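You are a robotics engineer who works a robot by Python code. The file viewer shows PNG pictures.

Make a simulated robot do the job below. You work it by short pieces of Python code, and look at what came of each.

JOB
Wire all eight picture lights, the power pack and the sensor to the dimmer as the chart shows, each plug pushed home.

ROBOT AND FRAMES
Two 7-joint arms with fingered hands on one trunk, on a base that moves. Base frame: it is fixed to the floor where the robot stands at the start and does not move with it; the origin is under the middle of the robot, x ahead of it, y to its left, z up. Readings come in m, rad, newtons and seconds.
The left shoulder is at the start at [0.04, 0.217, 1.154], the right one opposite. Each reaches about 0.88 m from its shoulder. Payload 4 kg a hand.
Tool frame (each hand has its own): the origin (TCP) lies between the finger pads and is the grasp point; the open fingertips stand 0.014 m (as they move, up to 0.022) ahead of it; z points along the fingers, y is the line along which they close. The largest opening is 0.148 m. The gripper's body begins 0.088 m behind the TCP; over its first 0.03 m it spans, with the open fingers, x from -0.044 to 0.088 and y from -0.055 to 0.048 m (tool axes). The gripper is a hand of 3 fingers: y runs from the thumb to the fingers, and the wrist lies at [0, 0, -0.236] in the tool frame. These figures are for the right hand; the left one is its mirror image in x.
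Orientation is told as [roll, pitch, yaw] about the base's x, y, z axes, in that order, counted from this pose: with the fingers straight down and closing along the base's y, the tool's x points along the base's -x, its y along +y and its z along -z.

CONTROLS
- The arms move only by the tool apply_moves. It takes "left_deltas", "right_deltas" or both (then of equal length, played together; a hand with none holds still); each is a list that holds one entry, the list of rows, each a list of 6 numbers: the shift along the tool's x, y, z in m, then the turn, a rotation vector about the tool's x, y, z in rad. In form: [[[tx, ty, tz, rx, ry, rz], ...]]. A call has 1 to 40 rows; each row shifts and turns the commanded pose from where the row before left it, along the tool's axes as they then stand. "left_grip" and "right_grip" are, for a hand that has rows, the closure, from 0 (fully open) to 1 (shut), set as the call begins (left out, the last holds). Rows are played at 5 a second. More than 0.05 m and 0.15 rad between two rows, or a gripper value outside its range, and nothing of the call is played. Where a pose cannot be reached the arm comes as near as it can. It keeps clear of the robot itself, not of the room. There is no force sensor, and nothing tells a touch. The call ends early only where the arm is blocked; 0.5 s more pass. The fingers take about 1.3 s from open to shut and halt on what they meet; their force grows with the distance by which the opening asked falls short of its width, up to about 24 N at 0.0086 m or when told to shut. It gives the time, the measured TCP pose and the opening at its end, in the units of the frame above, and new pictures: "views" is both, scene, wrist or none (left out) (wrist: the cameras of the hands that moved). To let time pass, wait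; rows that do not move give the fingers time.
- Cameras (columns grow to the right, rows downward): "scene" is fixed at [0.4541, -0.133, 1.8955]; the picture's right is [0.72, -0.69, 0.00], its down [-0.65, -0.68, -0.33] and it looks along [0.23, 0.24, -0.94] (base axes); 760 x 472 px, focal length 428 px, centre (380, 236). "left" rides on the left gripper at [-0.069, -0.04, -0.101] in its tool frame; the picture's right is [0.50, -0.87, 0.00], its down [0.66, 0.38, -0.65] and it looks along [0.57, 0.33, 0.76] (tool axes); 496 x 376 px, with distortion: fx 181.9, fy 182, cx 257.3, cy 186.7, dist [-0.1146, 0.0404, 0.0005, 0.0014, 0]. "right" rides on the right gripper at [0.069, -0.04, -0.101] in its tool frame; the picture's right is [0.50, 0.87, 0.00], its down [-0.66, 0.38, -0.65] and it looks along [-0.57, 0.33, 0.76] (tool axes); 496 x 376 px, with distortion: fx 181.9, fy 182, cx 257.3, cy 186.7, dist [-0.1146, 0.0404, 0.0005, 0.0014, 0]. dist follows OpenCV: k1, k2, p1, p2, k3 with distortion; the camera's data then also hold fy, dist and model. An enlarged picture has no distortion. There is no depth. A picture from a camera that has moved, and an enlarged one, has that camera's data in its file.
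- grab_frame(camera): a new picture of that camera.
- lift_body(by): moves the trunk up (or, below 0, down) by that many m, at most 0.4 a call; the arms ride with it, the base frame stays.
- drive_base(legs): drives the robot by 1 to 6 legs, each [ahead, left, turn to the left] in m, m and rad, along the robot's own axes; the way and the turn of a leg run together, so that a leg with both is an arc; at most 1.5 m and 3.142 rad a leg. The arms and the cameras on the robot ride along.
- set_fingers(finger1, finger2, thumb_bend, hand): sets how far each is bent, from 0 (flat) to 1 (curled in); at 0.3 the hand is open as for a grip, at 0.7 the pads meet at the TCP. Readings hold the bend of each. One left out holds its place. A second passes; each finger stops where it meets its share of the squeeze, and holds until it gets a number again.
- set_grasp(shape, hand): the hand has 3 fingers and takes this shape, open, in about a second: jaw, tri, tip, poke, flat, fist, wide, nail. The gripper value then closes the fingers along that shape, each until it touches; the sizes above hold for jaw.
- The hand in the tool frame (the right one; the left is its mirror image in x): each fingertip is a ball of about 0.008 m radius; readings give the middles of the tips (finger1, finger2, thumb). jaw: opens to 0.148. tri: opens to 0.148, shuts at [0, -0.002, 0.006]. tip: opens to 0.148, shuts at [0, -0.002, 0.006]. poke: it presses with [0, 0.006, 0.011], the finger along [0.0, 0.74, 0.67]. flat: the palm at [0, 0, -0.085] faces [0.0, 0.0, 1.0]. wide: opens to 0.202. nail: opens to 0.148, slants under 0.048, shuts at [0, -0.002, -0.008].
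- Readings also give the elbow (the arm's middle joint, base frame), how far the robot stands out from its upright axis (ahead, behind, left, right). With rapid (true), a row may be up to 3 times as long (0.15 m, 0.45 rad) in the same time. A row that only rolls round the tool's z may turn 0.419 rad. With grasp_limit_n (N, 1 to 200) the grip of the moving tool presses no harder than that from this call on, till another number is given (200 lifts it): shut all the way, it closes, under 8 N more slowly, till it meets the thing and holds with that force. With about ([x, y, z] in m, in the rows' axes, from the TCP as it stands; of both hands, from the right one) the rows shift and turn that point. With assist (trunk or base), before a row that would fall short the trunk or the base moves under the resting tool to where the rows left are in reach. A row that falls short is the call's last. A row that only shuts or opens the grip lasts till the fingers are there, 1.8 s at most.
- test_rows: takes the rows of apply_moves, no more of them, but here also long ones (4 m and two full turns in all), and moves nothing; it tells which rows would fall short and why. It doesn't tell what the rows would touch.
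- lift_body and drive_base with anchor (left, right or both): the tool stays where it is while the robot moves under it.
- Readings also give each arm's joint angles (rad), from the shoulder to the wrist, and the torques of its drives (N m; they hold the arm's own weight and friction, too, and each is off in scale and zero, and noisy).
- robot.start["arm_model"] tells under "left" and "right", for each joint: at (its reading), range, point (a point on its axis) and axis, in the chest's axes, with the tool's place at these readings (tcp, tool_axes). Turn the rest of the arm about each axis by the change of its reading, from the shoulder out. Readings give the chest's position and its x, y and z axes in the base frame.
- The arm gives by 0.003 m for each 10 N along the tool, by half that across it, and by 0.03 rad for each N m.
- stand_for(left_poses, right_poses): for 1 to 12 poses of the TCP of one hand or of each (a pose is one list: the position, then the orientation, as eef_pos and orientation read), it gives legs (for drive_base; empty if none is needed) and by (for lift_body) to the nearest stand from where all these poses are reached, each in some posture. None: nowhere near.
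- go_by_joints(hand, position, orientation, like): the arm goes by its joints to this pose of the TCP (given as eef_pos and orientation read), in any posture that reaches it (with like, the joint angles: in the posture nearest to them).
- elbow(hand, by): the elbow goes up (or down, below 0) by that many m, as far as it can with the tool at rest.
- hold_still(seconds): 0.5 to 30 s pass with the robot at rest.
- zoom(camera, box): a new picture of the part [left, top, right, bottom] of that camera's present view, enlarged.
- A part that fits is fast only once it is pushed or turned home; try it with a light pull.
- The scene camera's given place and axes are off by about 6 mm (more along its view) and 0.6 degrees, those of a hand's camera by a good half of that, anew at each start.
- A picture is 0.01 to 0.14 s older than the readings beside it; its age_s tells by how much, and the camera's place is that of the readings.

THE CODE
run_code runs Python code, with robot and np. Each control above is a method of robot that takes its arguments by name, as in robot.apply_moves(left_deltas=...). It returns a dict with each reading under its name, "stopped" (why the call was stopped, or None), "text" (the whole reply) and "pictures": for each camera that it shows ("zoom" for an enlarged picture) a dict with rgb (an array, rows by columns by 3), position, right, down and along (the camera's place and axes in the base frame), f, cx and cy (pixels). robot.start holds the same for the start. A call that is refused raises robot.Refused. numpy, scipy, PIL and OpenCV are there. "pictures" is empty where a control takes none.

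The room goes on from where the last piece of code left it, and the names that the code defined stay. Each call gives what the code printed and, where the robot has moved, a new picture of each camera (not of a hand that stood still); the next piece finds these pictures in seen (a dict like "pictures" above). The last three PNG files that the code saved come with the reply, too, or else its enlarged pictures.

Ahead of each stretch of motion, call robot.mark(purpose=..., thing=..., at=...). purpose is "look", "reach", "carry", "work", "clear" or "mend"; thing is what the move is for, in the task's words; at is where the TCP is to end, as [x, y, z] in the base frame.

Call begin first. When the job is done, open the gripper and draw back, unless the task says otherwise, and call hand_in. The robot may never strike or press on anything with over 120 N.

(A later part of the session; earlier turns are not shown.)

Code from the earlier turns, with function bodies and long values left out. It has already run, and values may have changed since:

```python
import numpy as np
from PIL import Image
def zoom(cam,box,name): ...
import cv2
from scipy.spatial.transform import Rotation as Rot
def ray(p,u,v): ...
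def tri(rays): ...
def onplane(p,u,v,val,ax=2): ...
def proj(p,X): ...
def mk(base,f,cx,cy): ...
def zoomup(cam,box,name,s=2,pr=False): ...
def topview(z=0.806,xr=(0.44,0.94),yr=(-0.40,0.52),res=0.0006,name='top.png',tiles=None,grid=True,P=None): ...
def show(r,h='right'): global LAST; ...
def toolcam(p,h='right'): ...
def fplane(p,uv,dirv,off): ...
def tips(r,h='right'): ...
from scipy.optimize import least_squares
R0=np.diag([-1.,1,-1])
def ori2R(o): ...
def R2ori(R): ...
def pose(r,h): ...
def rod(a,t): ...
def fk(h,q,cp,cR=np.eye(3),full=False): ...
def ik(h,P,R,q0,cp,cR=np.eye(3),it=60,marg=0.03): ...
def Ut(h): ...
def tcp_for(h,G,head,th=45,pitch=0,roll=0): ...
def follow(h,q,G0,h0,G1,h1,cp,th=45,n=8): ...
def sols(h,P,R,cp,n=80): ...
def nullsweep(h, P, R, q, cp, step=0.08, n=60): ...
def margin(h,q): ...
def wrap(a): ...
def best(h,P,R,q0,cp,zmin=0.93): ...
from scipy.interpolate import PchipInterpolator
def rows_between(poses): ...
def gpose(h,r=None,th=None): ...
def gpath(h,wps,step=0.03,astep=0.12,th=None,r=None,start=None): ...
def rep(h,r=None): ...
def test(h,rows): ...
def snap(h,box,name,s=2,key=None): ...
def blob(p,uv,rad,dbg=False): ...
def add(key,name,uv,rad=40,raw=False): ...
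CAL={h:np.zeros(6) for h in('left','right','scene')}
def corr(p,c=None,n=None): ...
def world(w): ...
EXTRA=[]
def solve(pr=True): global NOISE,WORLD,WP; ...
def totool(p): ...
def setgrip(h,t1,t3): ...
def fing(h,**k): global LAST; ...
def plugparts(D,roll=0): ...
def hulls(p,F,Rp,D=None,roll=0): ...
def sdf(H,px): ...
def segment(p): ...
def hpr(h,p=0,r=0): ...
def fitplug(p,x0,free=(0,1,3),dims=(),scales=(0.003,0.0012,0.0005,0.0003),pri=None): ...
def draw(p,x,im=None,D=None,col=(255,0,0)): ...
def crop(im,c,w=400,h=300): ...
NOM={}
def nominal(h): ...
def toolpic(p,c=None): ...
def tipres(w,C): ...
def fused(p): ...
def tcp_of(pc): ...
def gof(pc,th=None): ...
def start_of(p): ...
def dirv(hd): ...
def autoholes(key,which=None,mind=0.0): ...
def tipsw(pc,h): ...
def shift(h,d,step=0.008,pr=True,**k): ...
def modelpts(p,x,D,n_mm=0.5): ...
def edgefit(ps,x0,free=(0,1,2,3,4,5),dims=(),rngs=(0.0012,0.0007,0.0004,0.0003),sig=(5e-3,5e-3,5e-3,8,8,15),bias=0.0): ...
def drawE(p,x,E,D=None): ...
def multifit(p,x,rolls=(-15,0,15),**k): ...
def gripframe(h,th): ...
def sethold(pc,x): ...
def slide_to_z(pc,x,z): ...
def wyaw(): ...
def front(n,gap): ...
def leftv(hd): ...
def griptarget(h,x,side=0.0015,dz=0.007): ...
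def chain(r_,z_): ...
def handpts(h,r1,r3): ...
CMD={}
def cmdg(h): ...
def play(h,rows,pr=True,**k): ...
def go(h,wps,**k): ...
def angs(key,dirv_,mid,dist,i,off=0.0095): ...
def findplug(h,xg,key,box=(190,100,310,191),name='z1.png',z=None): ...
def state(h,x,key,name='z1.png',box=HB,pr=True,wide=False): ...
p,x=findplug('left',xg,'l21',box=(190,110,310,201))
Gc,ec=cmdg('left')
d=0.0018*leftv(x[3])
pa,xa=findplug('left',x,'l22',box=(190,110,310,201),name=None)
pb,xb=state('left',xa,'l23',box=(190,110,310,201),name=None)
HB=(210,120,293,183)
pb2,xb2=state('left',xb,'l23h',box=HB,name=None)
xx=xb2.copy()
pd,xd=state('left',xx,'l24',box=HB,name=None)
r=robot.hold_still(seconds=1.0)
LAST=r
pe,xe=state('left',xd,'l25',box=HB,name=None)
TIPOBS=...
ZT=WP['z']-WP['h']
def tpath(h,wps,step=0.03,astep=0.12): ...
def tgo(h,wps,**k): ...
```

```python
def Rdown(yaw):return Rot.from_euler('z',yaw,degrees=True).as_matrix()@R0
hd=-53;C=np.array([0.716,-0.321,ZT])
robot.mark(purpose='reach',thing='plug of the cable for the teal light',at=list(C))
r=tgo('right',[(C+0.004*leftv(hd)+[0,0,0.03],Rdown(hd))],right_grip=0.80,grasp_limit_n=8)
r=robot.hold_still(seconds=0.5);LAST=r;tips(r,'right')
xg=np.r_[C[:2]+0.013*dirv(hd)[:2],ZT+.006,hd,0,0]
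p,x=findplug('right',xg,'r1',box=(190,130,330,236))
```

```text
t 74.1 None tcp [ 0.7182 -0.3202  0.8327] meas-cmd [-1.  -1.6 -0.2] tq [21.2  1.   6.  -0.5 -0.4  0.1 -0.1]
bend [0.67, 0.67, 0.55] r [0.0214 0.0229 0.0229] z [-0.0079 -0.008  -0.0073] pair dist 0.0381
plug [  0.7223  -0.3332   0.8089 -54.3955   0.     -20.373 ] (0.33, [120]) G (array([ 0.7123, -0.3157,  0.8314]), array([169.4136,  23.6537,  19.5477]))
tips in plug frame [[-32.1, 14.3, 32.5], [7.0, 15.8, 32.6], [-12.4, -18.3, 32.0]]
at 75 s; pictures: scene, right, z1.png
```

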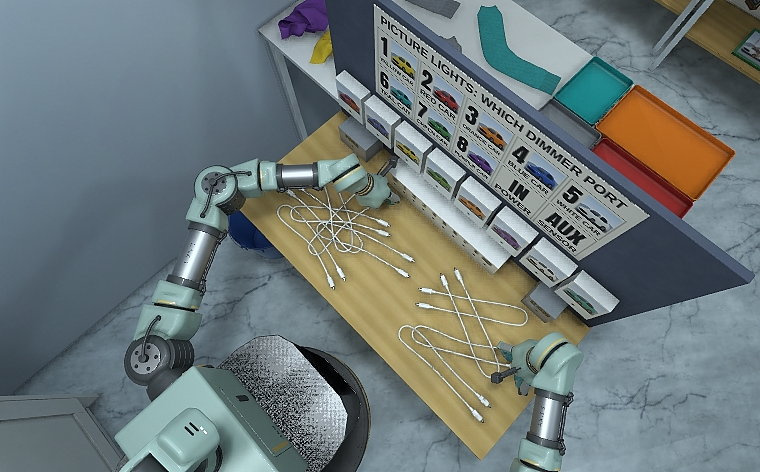

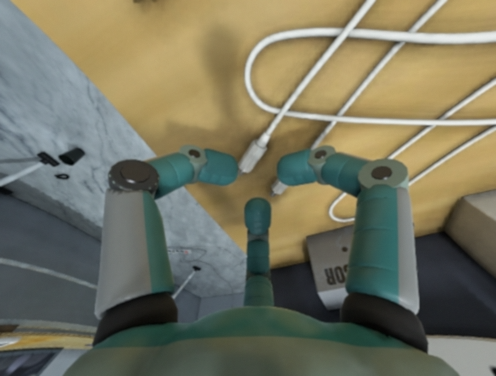

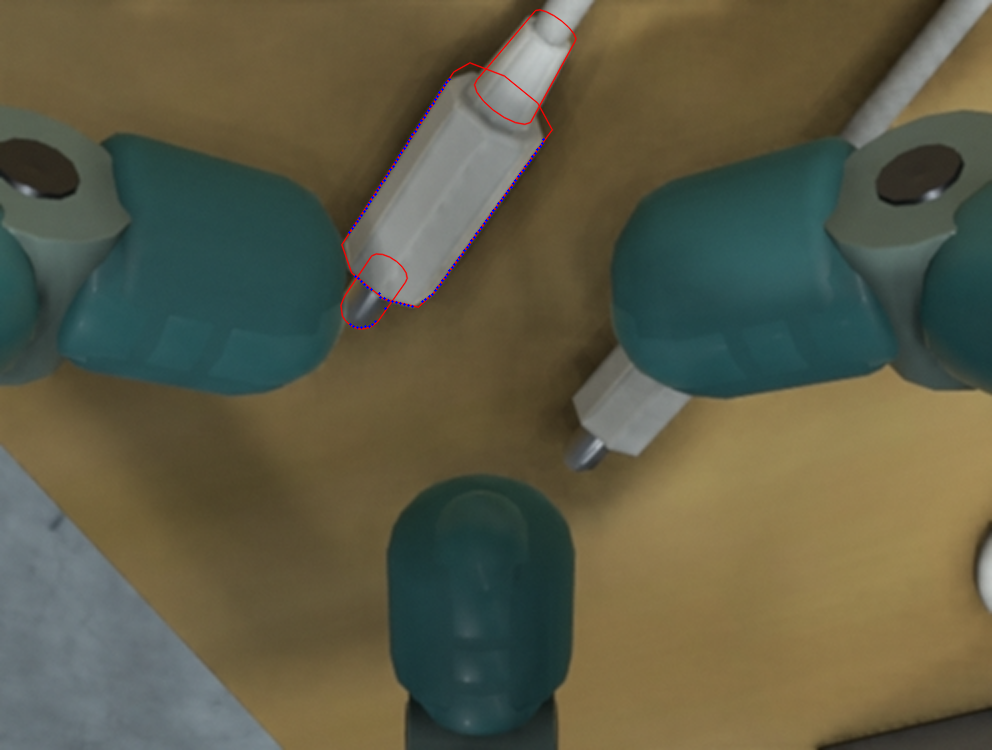

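```python
P,R=CMD['right']
r=tgo('right',[(P+[0,0,-.02],Rdown(x[3]),0.01),(P+[0,0,-.0315],Rdown(x[3]),0.005)])
RB=(205,135,310,214)
pa,xa=findplug('right',x,'r2',box=RB,name=None)
r=play('right',[[0,0,0,0,0,0]],pr=False,right_grip=1.0,grasp_limit_n=8);tips(r,'right');print(r['time_s'],r['right_eef_pos'],r['right_joint torques'])
pb,xb=state('right',xa,'r3',box=RB,name=None)
Image.fromarray(np.hstack([pa['rgb'][:,120:870],pb['rgb'][:,120:870]])).save('z1.png')
```

```text
t 75.9 None tcp [ 0.7197 -0.3187  0.8024] meas-cmd [ 0.5 -0.1  1. ] tq [21.   1.   6.2 -0.9 -0.4  0.1 -0.2]
plug [  0.7227  -0.3336   0.8089 -54.5454   0.      13.1072] (0.27, [116]) G (array([ 0.7132, -0.3152,  0.8005]), array([167.7246,  23.7103,  19.2036]))
tips in plug frame [[-32.2, 15.5, 1.7], [6.9, 15.9, 1.7], [-13.4, -17.6, 1.0]]
bend [0.72, 0.73, 0.59] r [0.0152 0.0136 0.0162] z [-0.0093 -0.01   -0.0093] pair dist 0.0282
77.2 [0.7196, -0.3185, 0.8025] [22.35, 1.11, 5.79, -0.43, -0.38, 0.15, -0.22]
r3 plug [  0.726   -0.3357   0.8067 -59.4107   3.1681 -15.6882] (0.28, [67]) G [ 0.7131 -0.315   0.8006] [167.7  23.7  19.2]
   tips [[0.0123, 0.0089, -0.0093], [-0.0111, 0.0079, -0.01], [-0.0006, -0.0162, -0.0093]] in plug frame [[-30.7, 10.1, 3.7], [-7.4, 11.3, 5.6], [-15.6, -13.7, 4.4]]
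at 77 s; pictures: scene, right, z1.png
```

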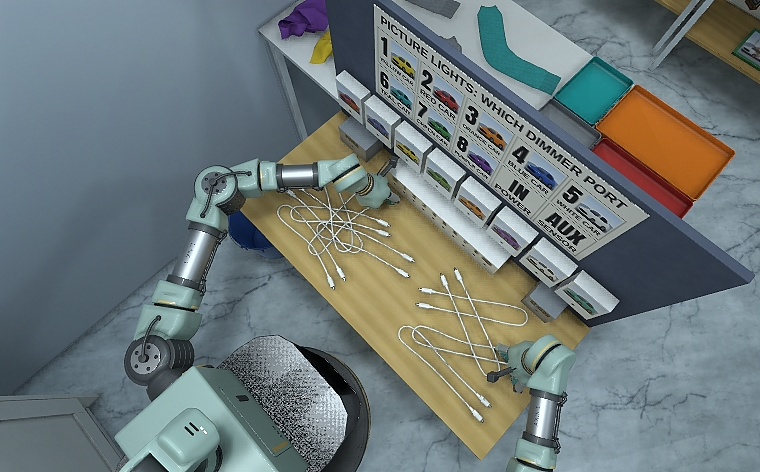

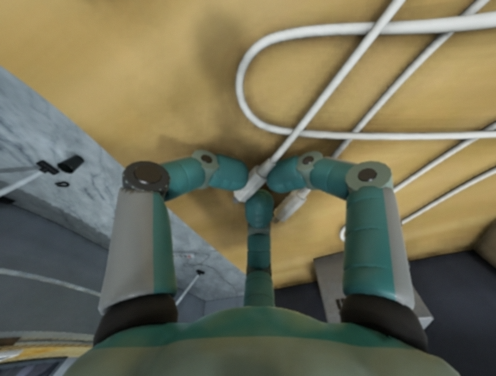

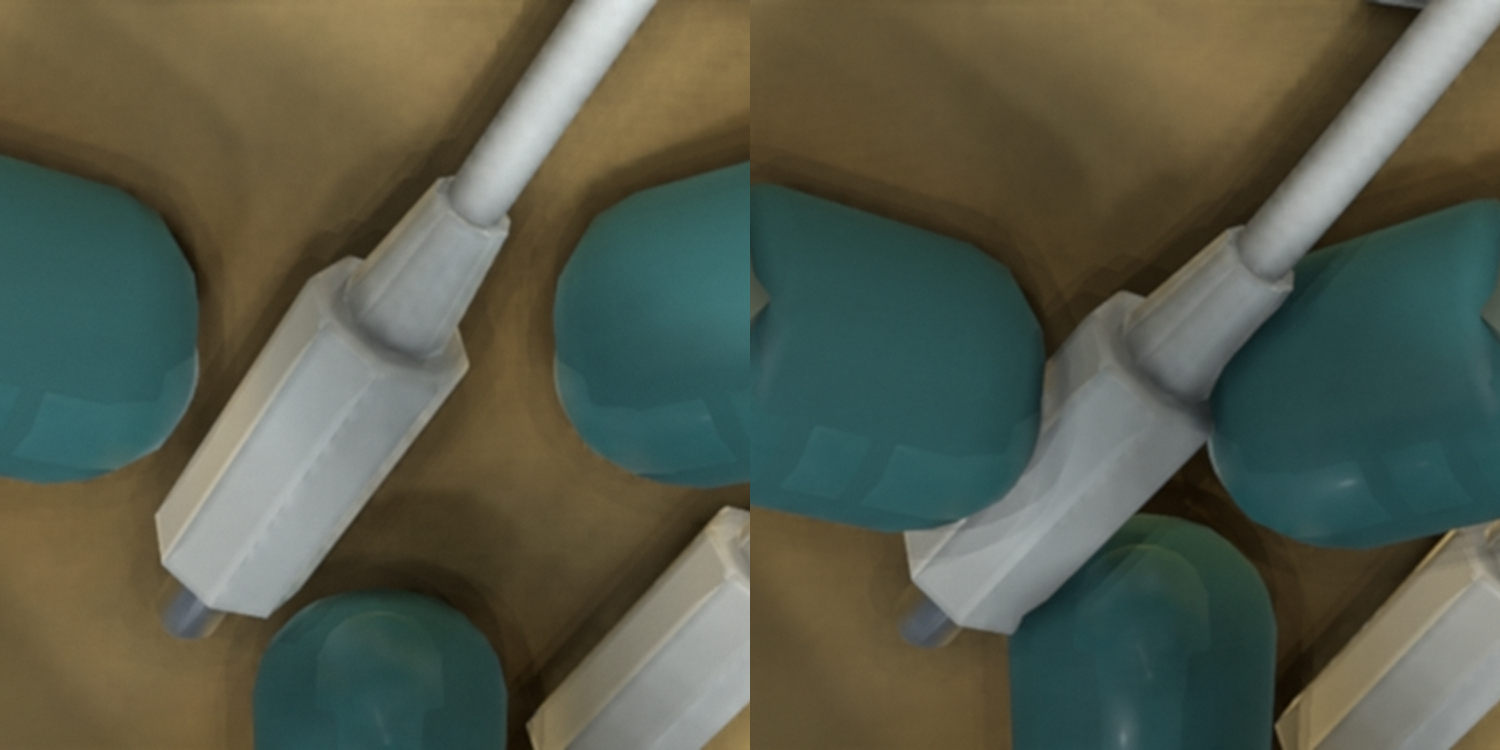

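```python
robot.mark(purpose='carry',thing='plug of the cable for the teal light',at=[0.72,-0.32,0.826])
r=shift('right',[0,0,0.024],0.008,pr=False);print(r['time_s']);tips(r,'right')
xx=xb.copy();xx[2]+=0.024
pd=snap('right',RB,None,s=2,key='r4')
r=robot.hold_still(seconds=2.0);LAST=r;print(r['time_s']);tips(r,'right')
pe=snap('right',RB,None,s=2,key='r5')
Image.fromarray(np.hstack([q['rgb'][100:,200:700] for q in(pb,pd,pe)])).save('z1.png')
```

```text
78.4
bend [0.72, 0.72, 0.59] r [0.0152 0.0135 0.0162] z [-0.0093 -0.0087 -0.0093] pair dist 0.0282
80.4
bend [0.72, 0.72, 0.59] r [0.0155 0.0134 0.0162] z [-0.0085 -0.0085 -0.0093] pair dist 0.028
at 80 s; pictures: scene, right, z1.png
```

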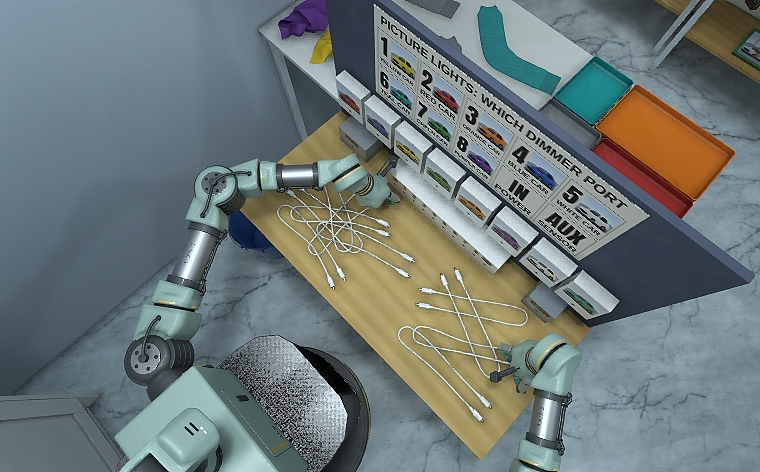

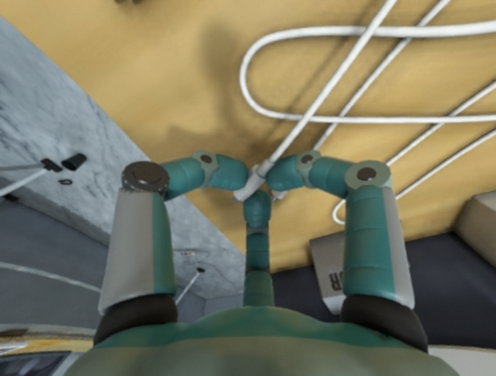

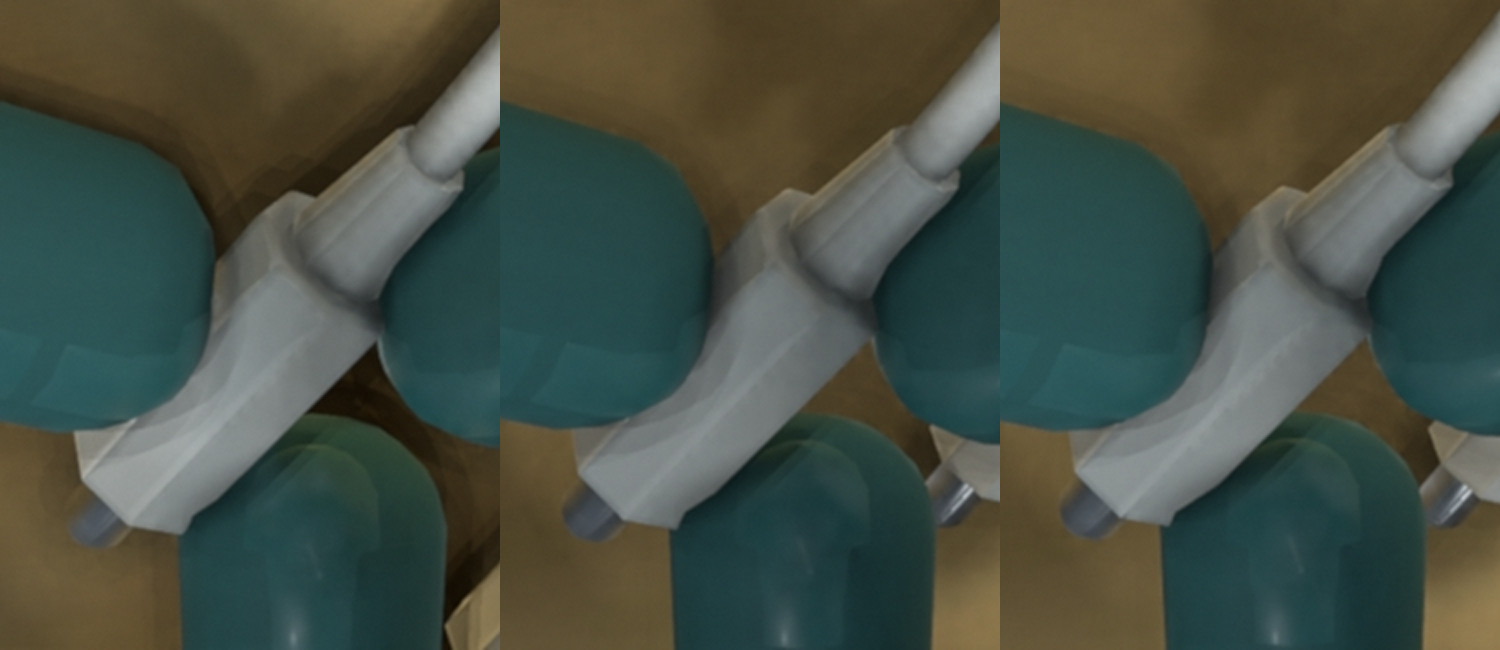

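```python
P,R=CMD['right'];d=-0.025*leftv(-54)
r=tgo('right',[(P+d*0.8+[0,0,-.008],R,0.012),(P+d+[0,0,-.0235],R,0.008)])
robot.mark(purpose='clear',thing='plug of the cable for the teal light',at=list(P+d+[0,0,.06]))
r=play('right',[[0,0,0,0,0,0]],pr=False,right_grip=0.82)
P,R=CMD['right'];r=tgo('right',[(P+[0,0,.07],R,0.02)])
robot.mark(purpose='mend',thing='dropped plug for the IN port',at=[0.807,0.21,0.81])
setgrip('left',[-.866*.0145,.5*.0145,-.0085],[0,-.0175,-.008]);TH=26
xg=np.array([0.824,0.207,ZT+.006,-17,0,0]);Gt=griptarget('left',xg,side=0.0015,dz=0.008)
r=go('left',[(Gt+[0,0,.04],xg[3],0,0,0.008)],astep=0.06,left_grip=0.86,grasp_limit_n=16)
r=robot.hold_still(seconds=1.0);LAST=r;tips(r,'left')
p,x=findplug('left',xg,'l26',box=(190,110,310,201))
```

```text
t 81.6 None tcp [ 0.6989 -0.3333  0.8018] meas-cmd [-0.1 -0.1 -0.1] tq [20.9  1.6  6.  -0.7 -0.3  0.1 -0.2]
t 84.0 None tcp [ 0.6979 -0.3359  0.8732] meas-cmd [-1.1 -2.7  1.3] tq [21.4 -1.   5.5 -1.  -0.5  0.2 -0.2]
t 85.6 left stop None G [0.8074 0.2133 0.8507] hpr [-17.    0.2   0.4] meas-cmd mm [ 1.   2.4 -0.2] [-0.03  0.23  0.45] q [ 1.74  0.64 -1.74  1.39 -1.99  1.32 -0.99] tq [19.  -0.   6.5 -1.7 -0.1 -0.3  0.2]
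bend [0.7, 0.7, 0.57] r [0.0182 0.0176 0.019 ] z [-0.0082 -0.0088 -0.0083] pair dist 0.0326
plug [  0.824    0.2086   0.8089 -17.5219   0.       9.9915] (0.42, [162]) G (array([0.8075, 0.2125, 0.8504]), array([-17.1058,   0.4645,   0.4244]))
tips in plug frame [[-15.3, 15.9, 42.1], [-40.1, 1.4, 31.0], [-16.7, -16.7, 41.8]]
at 87 s; pictures: scene, right, left, z1.png
```

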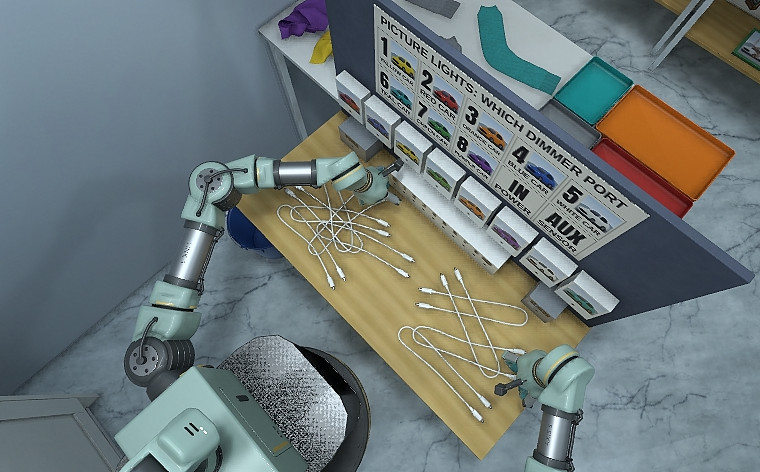

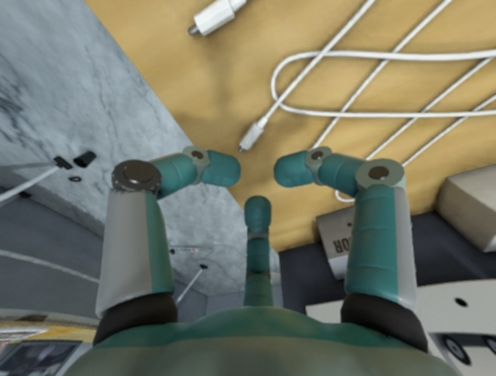

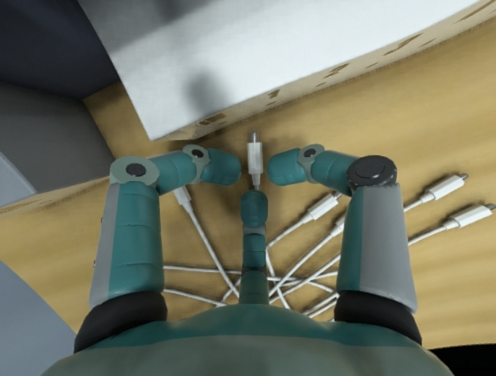

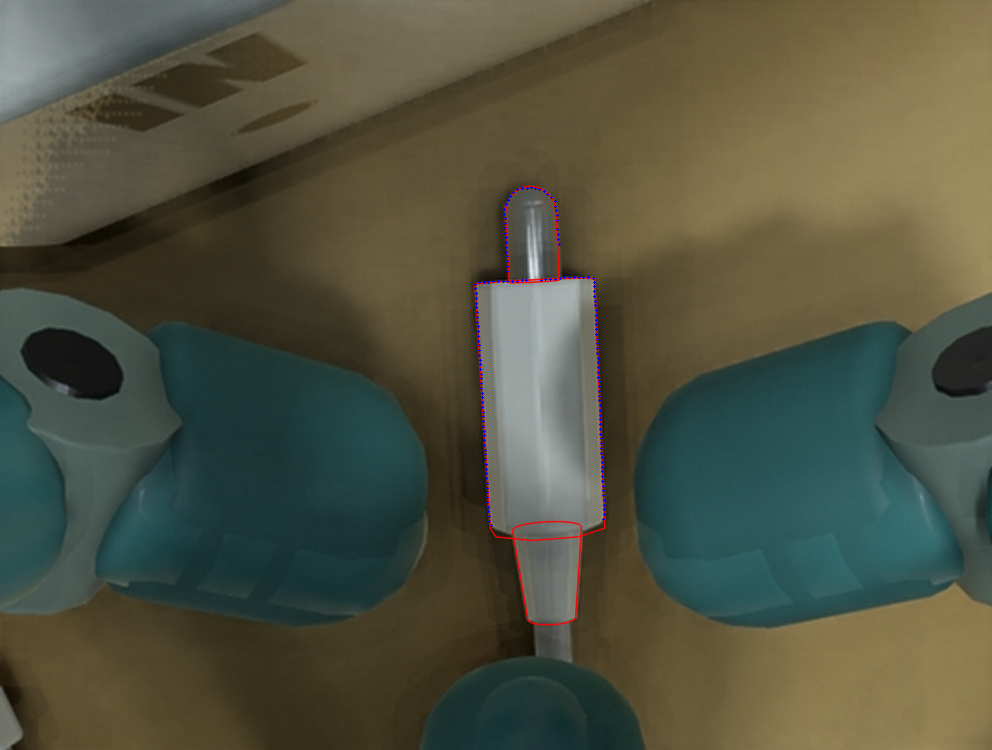

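```python
EXTRA[:]=[tipres,lambda w,C:(w['z']-w['h']-0.8013)/0.0003];solve(False);ZT=WP['z']-WP['h'];print(ZT,CAL)
r=fing('left',finger2=1.0)
Gc,ec=cmdg('left');d=0.0012*leftv(x[3])-0.001*dirv(x[3])
r=go('left',[(Gc+d+[0,0,-.03],x[3],0,0,0.012),(Gc+d+[0,0,-.042],x[3],0,0,0.006)])
x[2]=ZT+.006
pa,xa=findplug('left',x,'l27',box=HB,name=None)
r=fing('left',finger1=0.92);r=robot.hold_still(seconds=0.5);LAST=r;rep('left');print(r['left_joint torques']);tips(r,'left')
pb,xb=state('left',xa,'l28',box=HB,name=None)
Image.fromarray(np.hstack([pa['rgb'][:,120:870],pb['rgb'][:,120:870]])).save('z1.png')
```

```text
0.801405145206822 {'left': array([ 0.0018,  0.0024,  0.0035, -0.0014,  0.0026, -0.0004]), 'right': array([-0.0002,  0.0019,  0.0027,  0.0056,  0.0008,  0.0053]), 'scene': array([-0.0008, -0.0046,  0.0071,  0.0002, -0.0041,  0.0099])}
bend [0.7, 0.91, 0.57] r [0.0182 0.0101 0.0179] z [-0.0082 -0.035  -0.0084] pair dist 0.0312
t 90.3 left stop None G [0.8061 0.2124 0.8091] hpr [-17.3   0.4   0.4] meas-cmd mm [0.4 0.1 0.2] [0.26 0.38 0.36] q [ 1.67  0.65 -1.74  1.4  -2.02  1.25 -0.95] tq [16.2  1.2  6.  -1.2  0.1 -0.1  0.1]
plug [  0.8235   0.2063   0.8074 -17.6464   0.       8.9168] (0.25, [136]) G (array([0.8065, 0.212 , 0.8092]), array([-17.2536,   0.3764,   0.3488]))
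tips in plug frame [[-16.3, 17.4, 2.3], [-21.6, 1.3, 40.0], [-16.8, -14.9, 2.3]]
bend [0.72, 1.0, 0.57] r [0.0149 0.0211 0.0192] z [-0.0071 -0.0444 -0.0081] pair dist 0.0287
t 91.7 left stop None G [0.8059 0.2133 0.8099] hpr [-17.53   0.31   0.47] q [1.667, 0.649, -1.74, 1.398, -2.023, 1.25, -0.962] elb [0.4757, 0.4138, 1.0408]
[15.53, 0.2, 5.23, -0.34, 0.38, 0.09, 0.19]
bend [0.72, 1.0, 0.57] r [0.0149 0.0211 0.0192] z [-0.0071 -0.0444 -0.0081] pair dist 0.0287
l28 plug [  0.8229   0.2074   0.8095 -17.4042   3.2782   1.6458] (0.26, [118]) G [0.8062 0.2139 0.8101] [-17.5   0.3   0.5]
   tips [[-0.0135, 0.0063, -0.0071], [-0.0183, -0.0106, -0.0444], [-0.0004, -0.0192, -0.0081]] in plug frame [[-16.1, 14.6, -1.0], [-23.9, 2.1, 37.5], [-17.0, -14.0, 0.0]]
at 92 s; pictures: scene, left, z1.png
```

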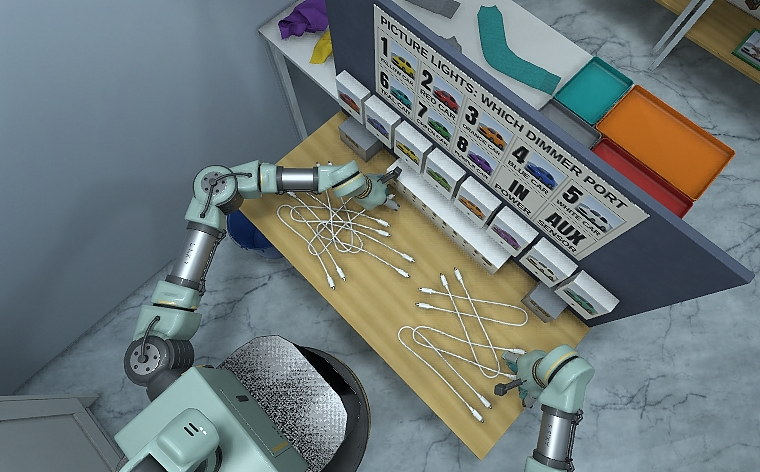

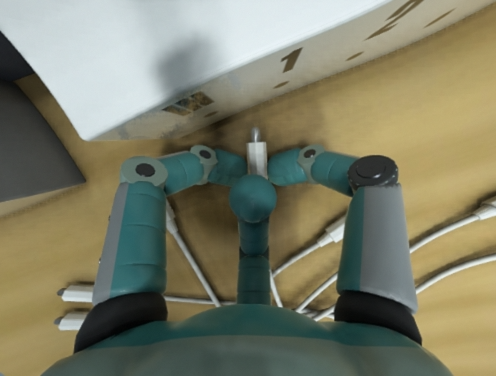

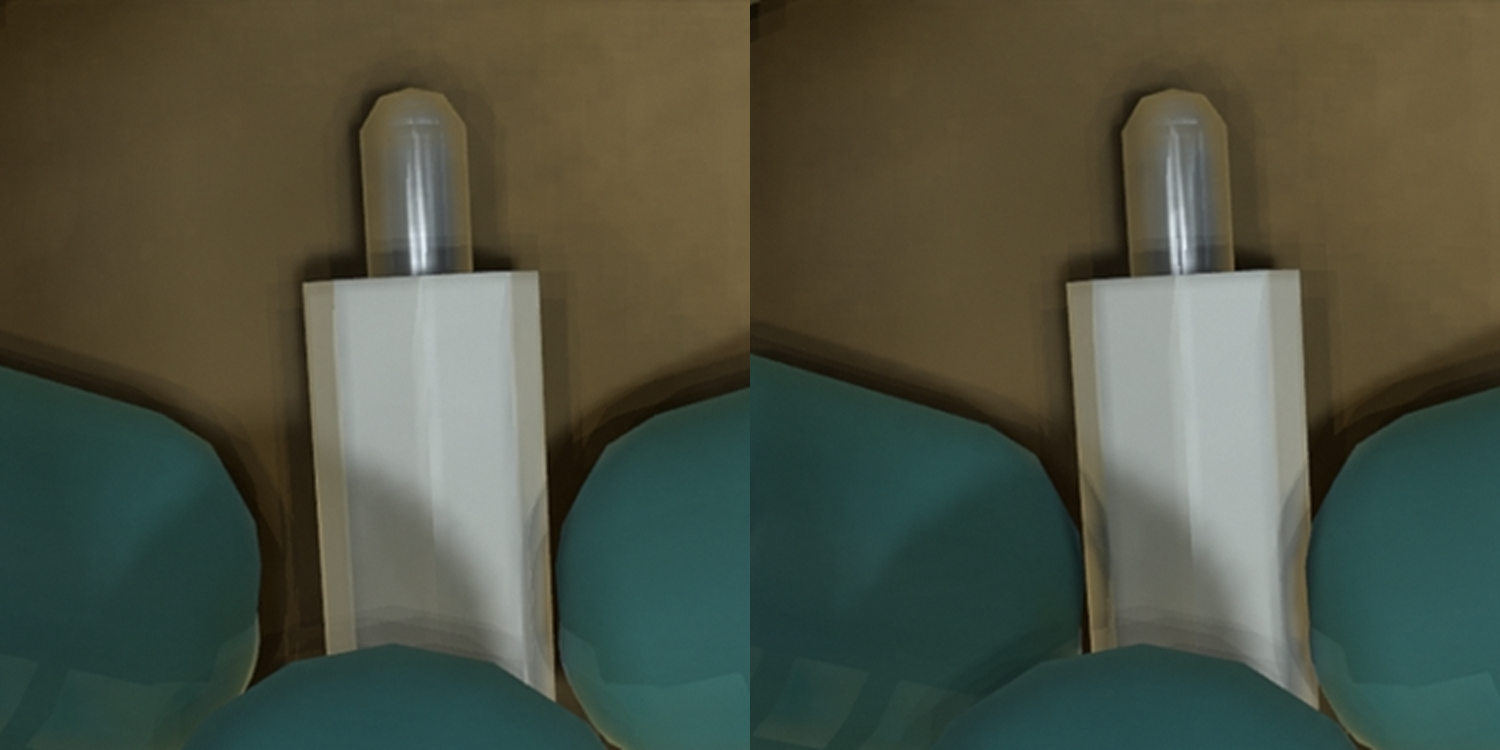

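```python
robot.mark(purpose='carry',thing='plug to the IN port',at=[0.82,0.222,0.83])
r=shift('left',[0,0,0.002],0.001)
pc_,xc=state('left',xb,'l29',box=HB,name=None)
r=shift('left',[0,0,0.012],0.004)
xx=xc.copy();xx[2]+=0.012
pd,xd=state('left',xx,'l30',box=HB,name=None)
r=robot.hold_still(seconds=1.0);LAST=r;print(r['time_s'])
pe,xe=state('left',xd,'l31',box=HB,name=None)
Image.fromarray(np.hstack([q['rgb'][50:,300:800] for q in(pc_,pd,pe)])).save('z1.png')
```

```text
t 92.3 left stop None G [0.8054 0.2129 0.8102] hpr [-17.5   0.3   0.4] meas-cmd mm [-0.4  0.7 -0.7] [-0.03  0.28  0.42] q [ 1.67  0.65 -1.74  1.4  -2.02  1.25 -0.96] tq [17.2  0.6  5.6 -0.4  0.3  0.   0.2]
l29 plug [  0.823    0.2071   0.8101 -17.2257   3.3629   1.4894] (0.28, [119]) G [0.8057 0.2133 0.8109] [-17.5   0.4   0.4]
   tips [[-0.0135, 0.0063, -0.0071], [-0.0183, -0.0106, -0.0444], [-0.0004, -0.0192, -0.0081]] in plug frame [[-16.5, 14.2, -0.7], [-24.4, 1.8, 37.8], [-17.6, -14.4, 0.3]]
t 93.7 left stop None G [0.8046 0.214  0.8233] hpr [-17.6   0.6   0.4] meas-cmd mm [-1.1  1.6  0.4] [-0.04  0.58  0.37] q [ 1.69  0.65 -1.74  1.4  -2.01  1.28 -0.97] tq [18.2  0.8  6.7 -1.3 -0.2 -0.5  0.2]
l30 plug [  0.8227   0.2078   0.8111 -16.953    3.8078   1.6979] (0.21, [145]) G [0.8045 0.2137 0.8236] [-17.5   0.5   0.3]
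   tips [[-0.0119, 0.0071, -0.0066], [-0.0183, -0.0106, -0.0444], [-0.0004, -0.0192, -0.0081]] in plug frame [[-19.3, 13.7, 9.3], [-26.1, 1.3, 49.1], [-19.2, -14.9, 11.7]]
94.7
l31 plug [  0.8226   0.2072   0.811  -17.0246   3.7229   1.6078] (0.21, [147]) G [0.8045 0.2133 0.8228] [-17.6   0.5   0.3]
   tips [[-0.0119, 0.0071, -0.0066], [-0.0183, -0.0106, -0.0444], [-0.0004, -0.0192, -0.0081]] in plug frame [[-19.2, 13.9, 8.8], [-25.9, 1.5, 48.6], [-19.0, -14.7, 11.1]]
at 95 s; pictures: scene, left, z1.png
```

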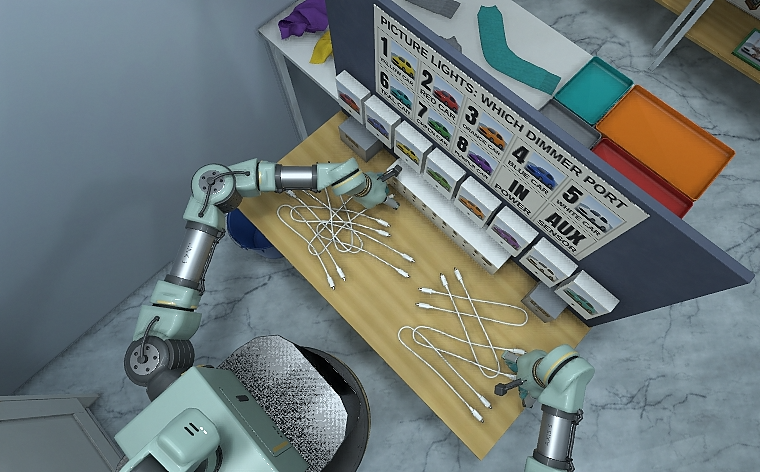

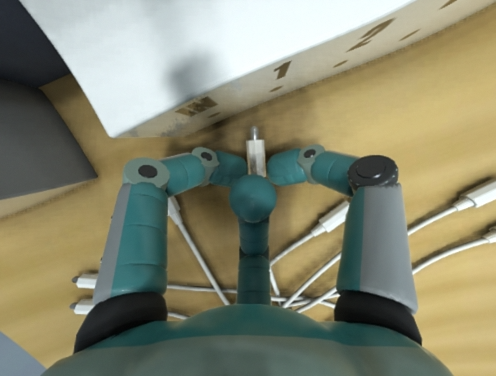

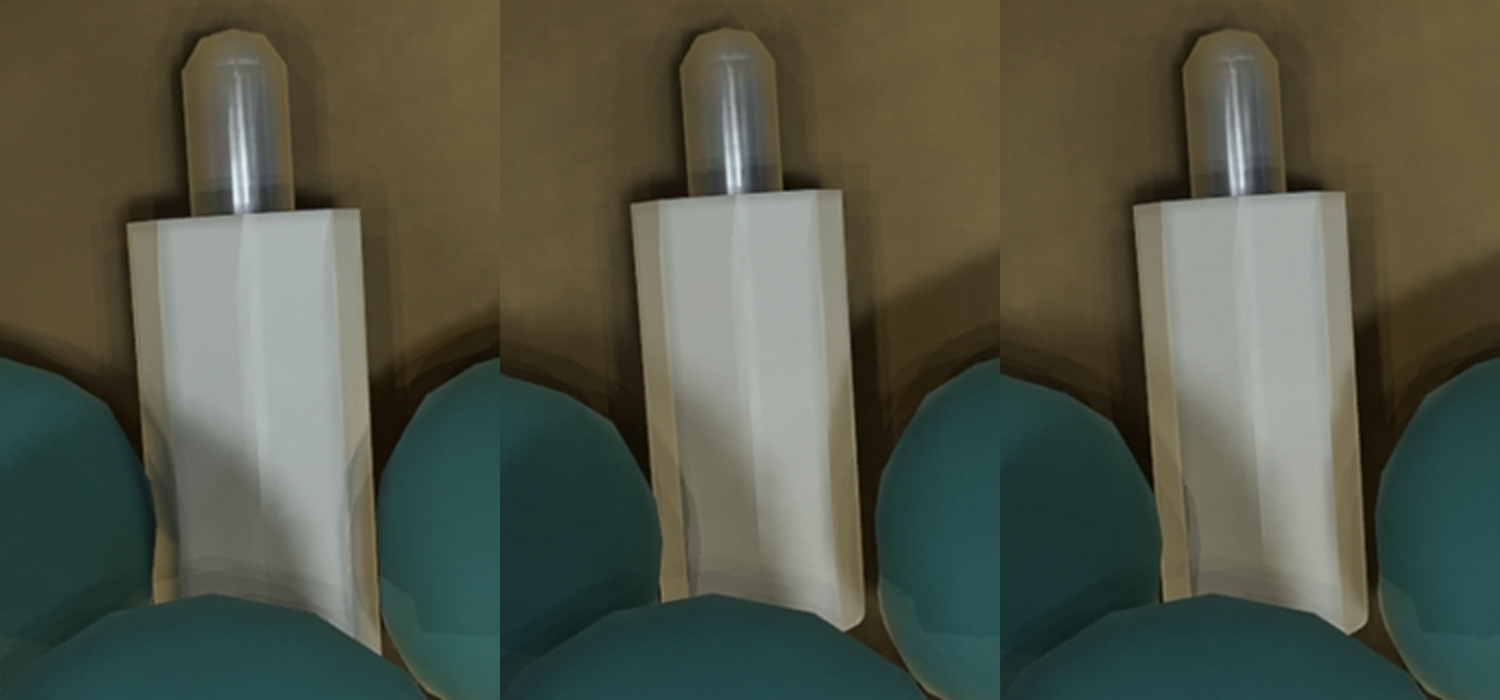

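```python
robot.mark(purpose='mend',thing='dropped plug for the IN port',at=[0.806,0.213,0.81])
r=shift('left',[0,0,-0.0125]+0.0012*dirv(-17)+0.0002*leftv(-17),0.004)
pa,xa=findplug('left',xa,'l32',box=HB,name=None)
r=fing('left',finger1=0.92);r=robot.hold_still(seconds=0.5);LAST=r;rep('left');print(r['left_joint torques']);tips(r,'left')
pb,xb=state('left',xa,'l33',box=HB,name=None)
Image.fromarray(np.hstack([pa['rgb'][:,120:870],pb['rgb'][:,120:870]])).save('z1.png')
```

```text
t 96.1 left stop None G [0.8062 0.2144 0.811 ] hpr [-17.6   0.4   0.3] meas-cmd mm [-0.8  2.2  0.6] [-0.11  0.4   0.29] q [ 1.67  0.65 -1.74  1.4  -2.02  1.25 -0.97] tq [17.6  0.4  6.2 -0.7  0.  -0.2  0.2]
plug [  0.8236   0.2087   0.8074 -15.7262   0.       9.5947] (0.25, [106]) G (array([0.8066, 0.2149, 0.8118]), array([-17.591 ,   0.4036,   0.3081]))
tips in plug frame [[-16.9, 13.7, 3.7], [-21.8, 2.4, 42.7], [-17.6, -13.9, 4.9]]
bend [0.75, 1.0, 0.57] r [0.0077 0.0211 0.0192] z [-0.0086 -0.0444 -0.0081] pair dist 0.0247
t 97.6 left stop None G [0.8059 0.2141 0.8106] hpr [-17.58   0.56   0.33] q [1.669, 0.649, -1.74, 1.396, -2.018, 1.255, -0.967] elb [0.4776, 0.4151, 1.0381]
[18.13, 0.81, 6.38, -1.35, -0.15, -0.32, 0.16]
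bend [0.75, 1.0, 0.57] r [0.0077 0.0211 0.0192] z [-0.0086 -0.0444 -0.0081] pair dist 0.0247
l33 plug [  0.823    0.2079   0.8102 -10.3237   0.3311   0.5635] (0.44, [117]) G [0.8063 0.2147 0.8114] [-17.6   0.5   0.3]
   tips [[-0.006, 0.0049, -0.0086], [-0.0183, -0.0106, -0.0444], [-0.0004, -0.0192, -0.0081]] in plug frame [[-21.0, 13.0, -0.7], [-21.4, 5.1, 39.4], [-18.7, -11.5, 1.6]]
at 98 s; pictures: scene, left, z1.png
```

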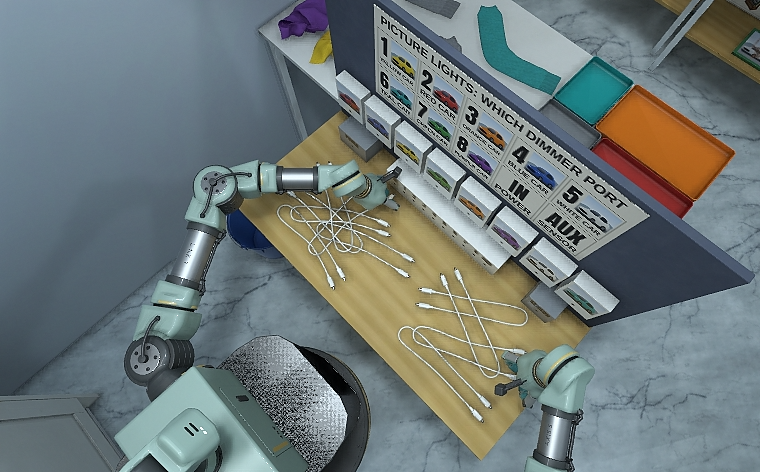

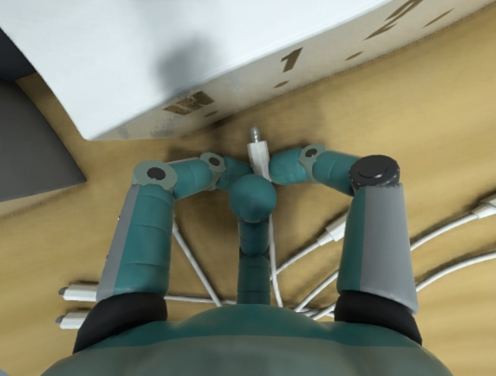

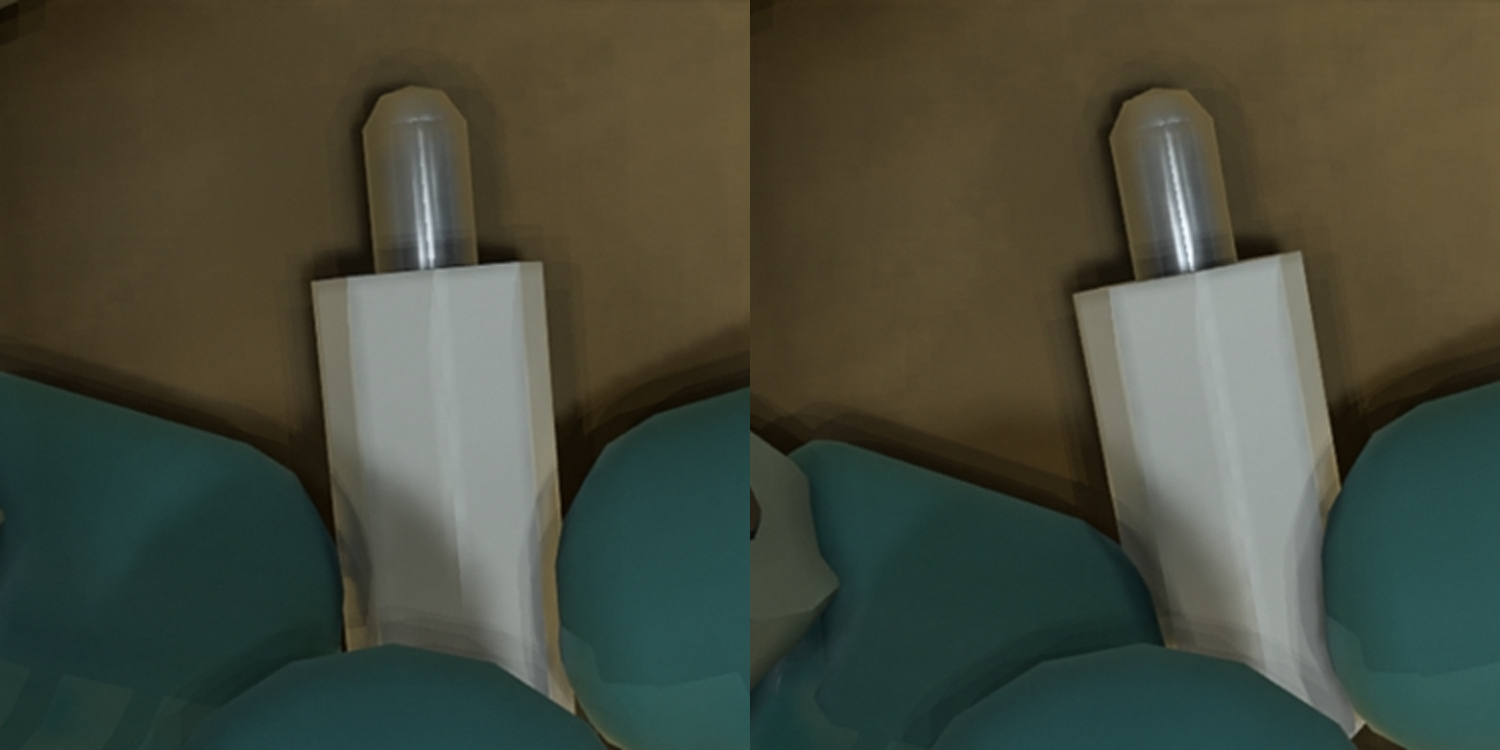

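```python
robot.mark(purpose='carry',thing='plug to the IN port',at=[0.82,0.222,0.83])
r=shift('left',[0,0,0.014],0.005)
xx=xb.copy();xx[2]+=0.014
pd,xd=state('left',xx,'l34',box=HB,name=None)
r=robot.hold_still(seconds=1.0);LAST=r;print(r['time_s'])
pe,xe=state('left',xd,'l35',box=HB,name=None)
Image.fromarray(np.hstack([q['rgb'][50:,300:800] for q in(pb,pd,pe)])).save('z1.png')
```

```text
t 98.7 left stop None G [0.8071 0.2133 0.8242] hpr [-17.6   0.4   0.3] meas-cmd mm [ 0.2  1.  -0.2] [-0.08  0.43  0.34] q [ 1.69  0.65 -1.74  1.39 -2.    1.28 -0.98] tq [19.4  0.   6.9 -1.4 -0.1 -0.4  0.2]
l34 plug [0.8229 0.2102 0.8206 0.1755 2.6032 9.8531] (0.25, [98]) G [0.8078 0.2136 0.8246] [-17.6   0.4   0.3]
   tips [[-0.004, 0.0051, -0.0093], [-0.0183, -0.0106, -0.0444], [-0.0004, -0.0192, -0.0081]] in plug frame [[-18.8, 13.1, 1.1], [-20.2, 5.6, 41.4], [-19.0, -11.3, 3.6]]
101.4
l35 plug [ 0.8226  0.2096  0.823  -0.3784  4.1071  4.7538] (0.3, [103]) G [0.8078 0.2135 0.8246] [-17.6   0.4   0.3]
   tips [[-0.0035, 0.0056, -0.0102], [-0.0183, -0.0106, -0.0444], [-0.0004, -0.0192, -0.0081]] in plug frame [[-19.4, 13.9, -1.3], [-20.9, 5.8, 38.4], [-18.6, -11.1, 0.7]]
at 101 s; pictures: scene, left, z1.png
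```

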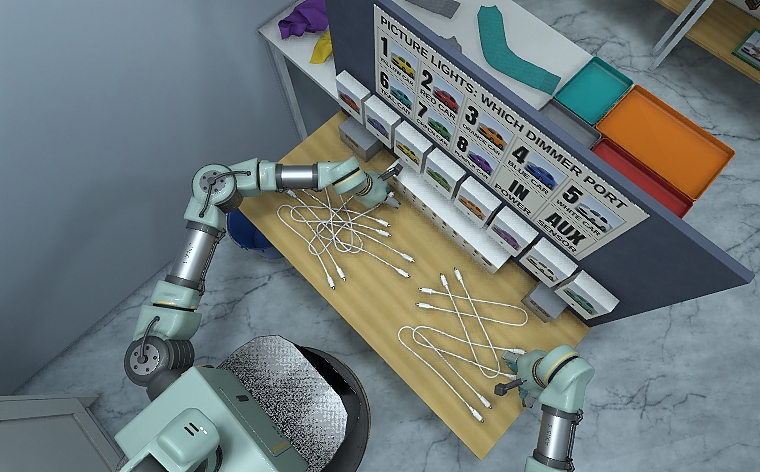

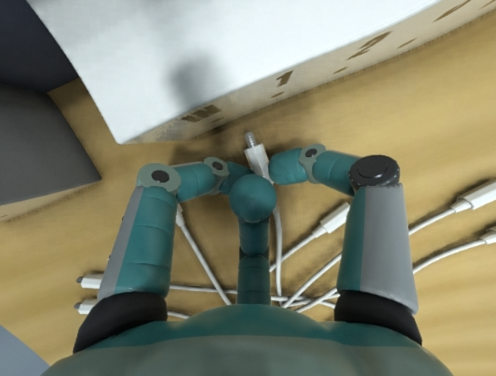

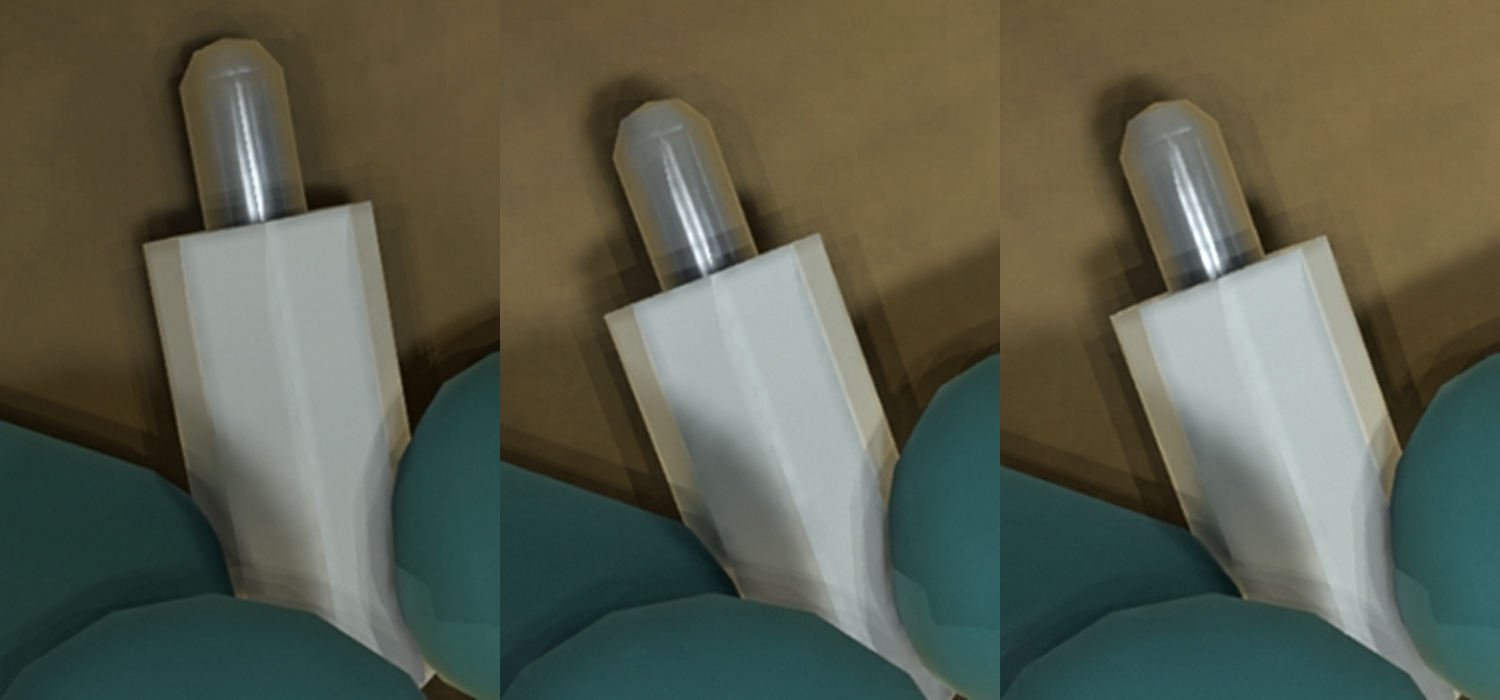

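```python
def handlinks(h,T):
    s=1 if h=='right' else -1;out={}
    for n,d,t in zip(('f1','f2','th'),[(.866*s,.5),(-.866*s,.5),(0,-1)],np.array(T)):
        B=0.04*np.array(d);v=B-t[:2];L=np.linalg.norm(v);v/=L
        c=chain(0.04-L,t[2]);out[n]=np.c_[B[0]+(c[:,0]-.04)*v[0],B[1]+(c[:,0]-.04)*v[1],c[:,1]]
    return out
def showlinks(h):
    g,A=gripframe(h,TH)
    for n,v in handlinks(h,LAST[h+'_fingertips']).items():print(n,'mid,dist,tip',(((v[1:]-g)@A)*1000).round().tolist(),end=' ')
    print('cam',(((NOM[h]['position']-g)@A)*1000).round())
xh=slide_to_z(pe,xe,0.8198);xh[4]=0.5;sethold(pe,xh);showlinks('left');print(cmdg('left'),gof(pe))
def locate(h,key,box=(130,60,496,230),s=2,pr=True):
    """camera pose refined on the sockets that it sees"""
    p=snap(h,box,None,s=s,key=key);H=autoholes(key);pc=fused(p)
    def res(n):
        q=dict(pc);Q=Rot.from_rotvec(n[3:]).as_matrix();q['position']=pc['position']+n[:3]
        for k in('right','down','along'):q[k]=Q@pc[k]
        res.q=q
        e=[((proj(q,WORLD[a])[0]-uv)/pc['f']/0.0012) for a,uv in H]
        return np.concatenate(e+[n[:3]/0.0006,n[3:]/0.0012])
    s_=least_squares(res,np.zeros(6),x_scale=1e-3,loss='soft_l1');res(s_.x)
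    if pr:print('holes',[a for a,_ in H],'shift mm',(s_.x[:3]*1000).round(1),'cost',round(s_.cost,1))
    return s_.x[:3],res.q
r=go('left',[(front('IN',0.008)+[0,-0.002,-0.001],wyaw(),0,0,0.008),(front('IN',0.004),wyaw(),0,0,0.004)],astep=0.08)
dn,q=locate('left','l36w')
pf=fused(snap('left',(195,100,295,176),None,s=2,key='l36'));G,e=gof(pf);print('pred',G,e,'hole',WORLD['IN'])
xf,D,e,E=multifit(pf,np.r_[G,e[0],e[1],xe[5]],free=(0,1,3,5),rngs=(.002,.0012,.0006,.0003));print(xf,e)
im=drawE(pf,xf,E[0]);cv2.drawMarker(im,tuple(proj(pf,WORLD['IN'])[0].astype(int)),(0,255,0),cv2.MARKER_CROSS,20,1);Image.fromarray(im).save('z1.png')
b=snap('scene',[360,155,420,200],'z3.png',s=1,key='s36')
```

```text
f1 mid,dist,tip [[2.0, 44.0, 42.0], [-4.0, 28.0, 13.0], [-19.0, 14.0, 3.0]] f2 mid,dist,tip [[-60.0, 22.0, 17.0], [-29.0, 10.0, 23.0], [-18.0, 6.0, 43.0]] th mid,dist,tip [[-29.0, -46.0, 45.0], [-19.0, -32.0, 16.0], [-18.0, -11.0, 5.0]] cam [  7.  -5. 118.]
(array([0.8217, 0.2086, 0.8197]), array([-0.3297,  0.1925, -0.403 ])) (array([0.8225, 0.2098, 0.8198]), array([-0.3784,  0.5   ,  0.    ]))
t 102.6 left stop None G [0.8328 0.223  0.8299] hpr [0.7 0.4 0.5] meas-cmd mm [1.7 0.6 0.6] [0.06 0.36 0.45] q [ 1.71  0.64 -1.74  1.34 -1.99  1.29 -1.02] tq [19.7 -0.   6.9 -1.7 -0.2 -0.4  0.1]
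holes [] shift mm [0. 0. 0.] cost 0.0
pred [0.832  0.2227 0.83  ] [0.6791 0.3065 0.427 ] hole [0.8441 0.2225 0.8293]
[ 0.8321  0.2235  0.83    2.9898  0.3065 15.2192] (0.39, [88], array([0.    , 0.    , 0.1327, 0.5682]))
at 103 s; pictures: scene, left, z1.png, z3.png
```

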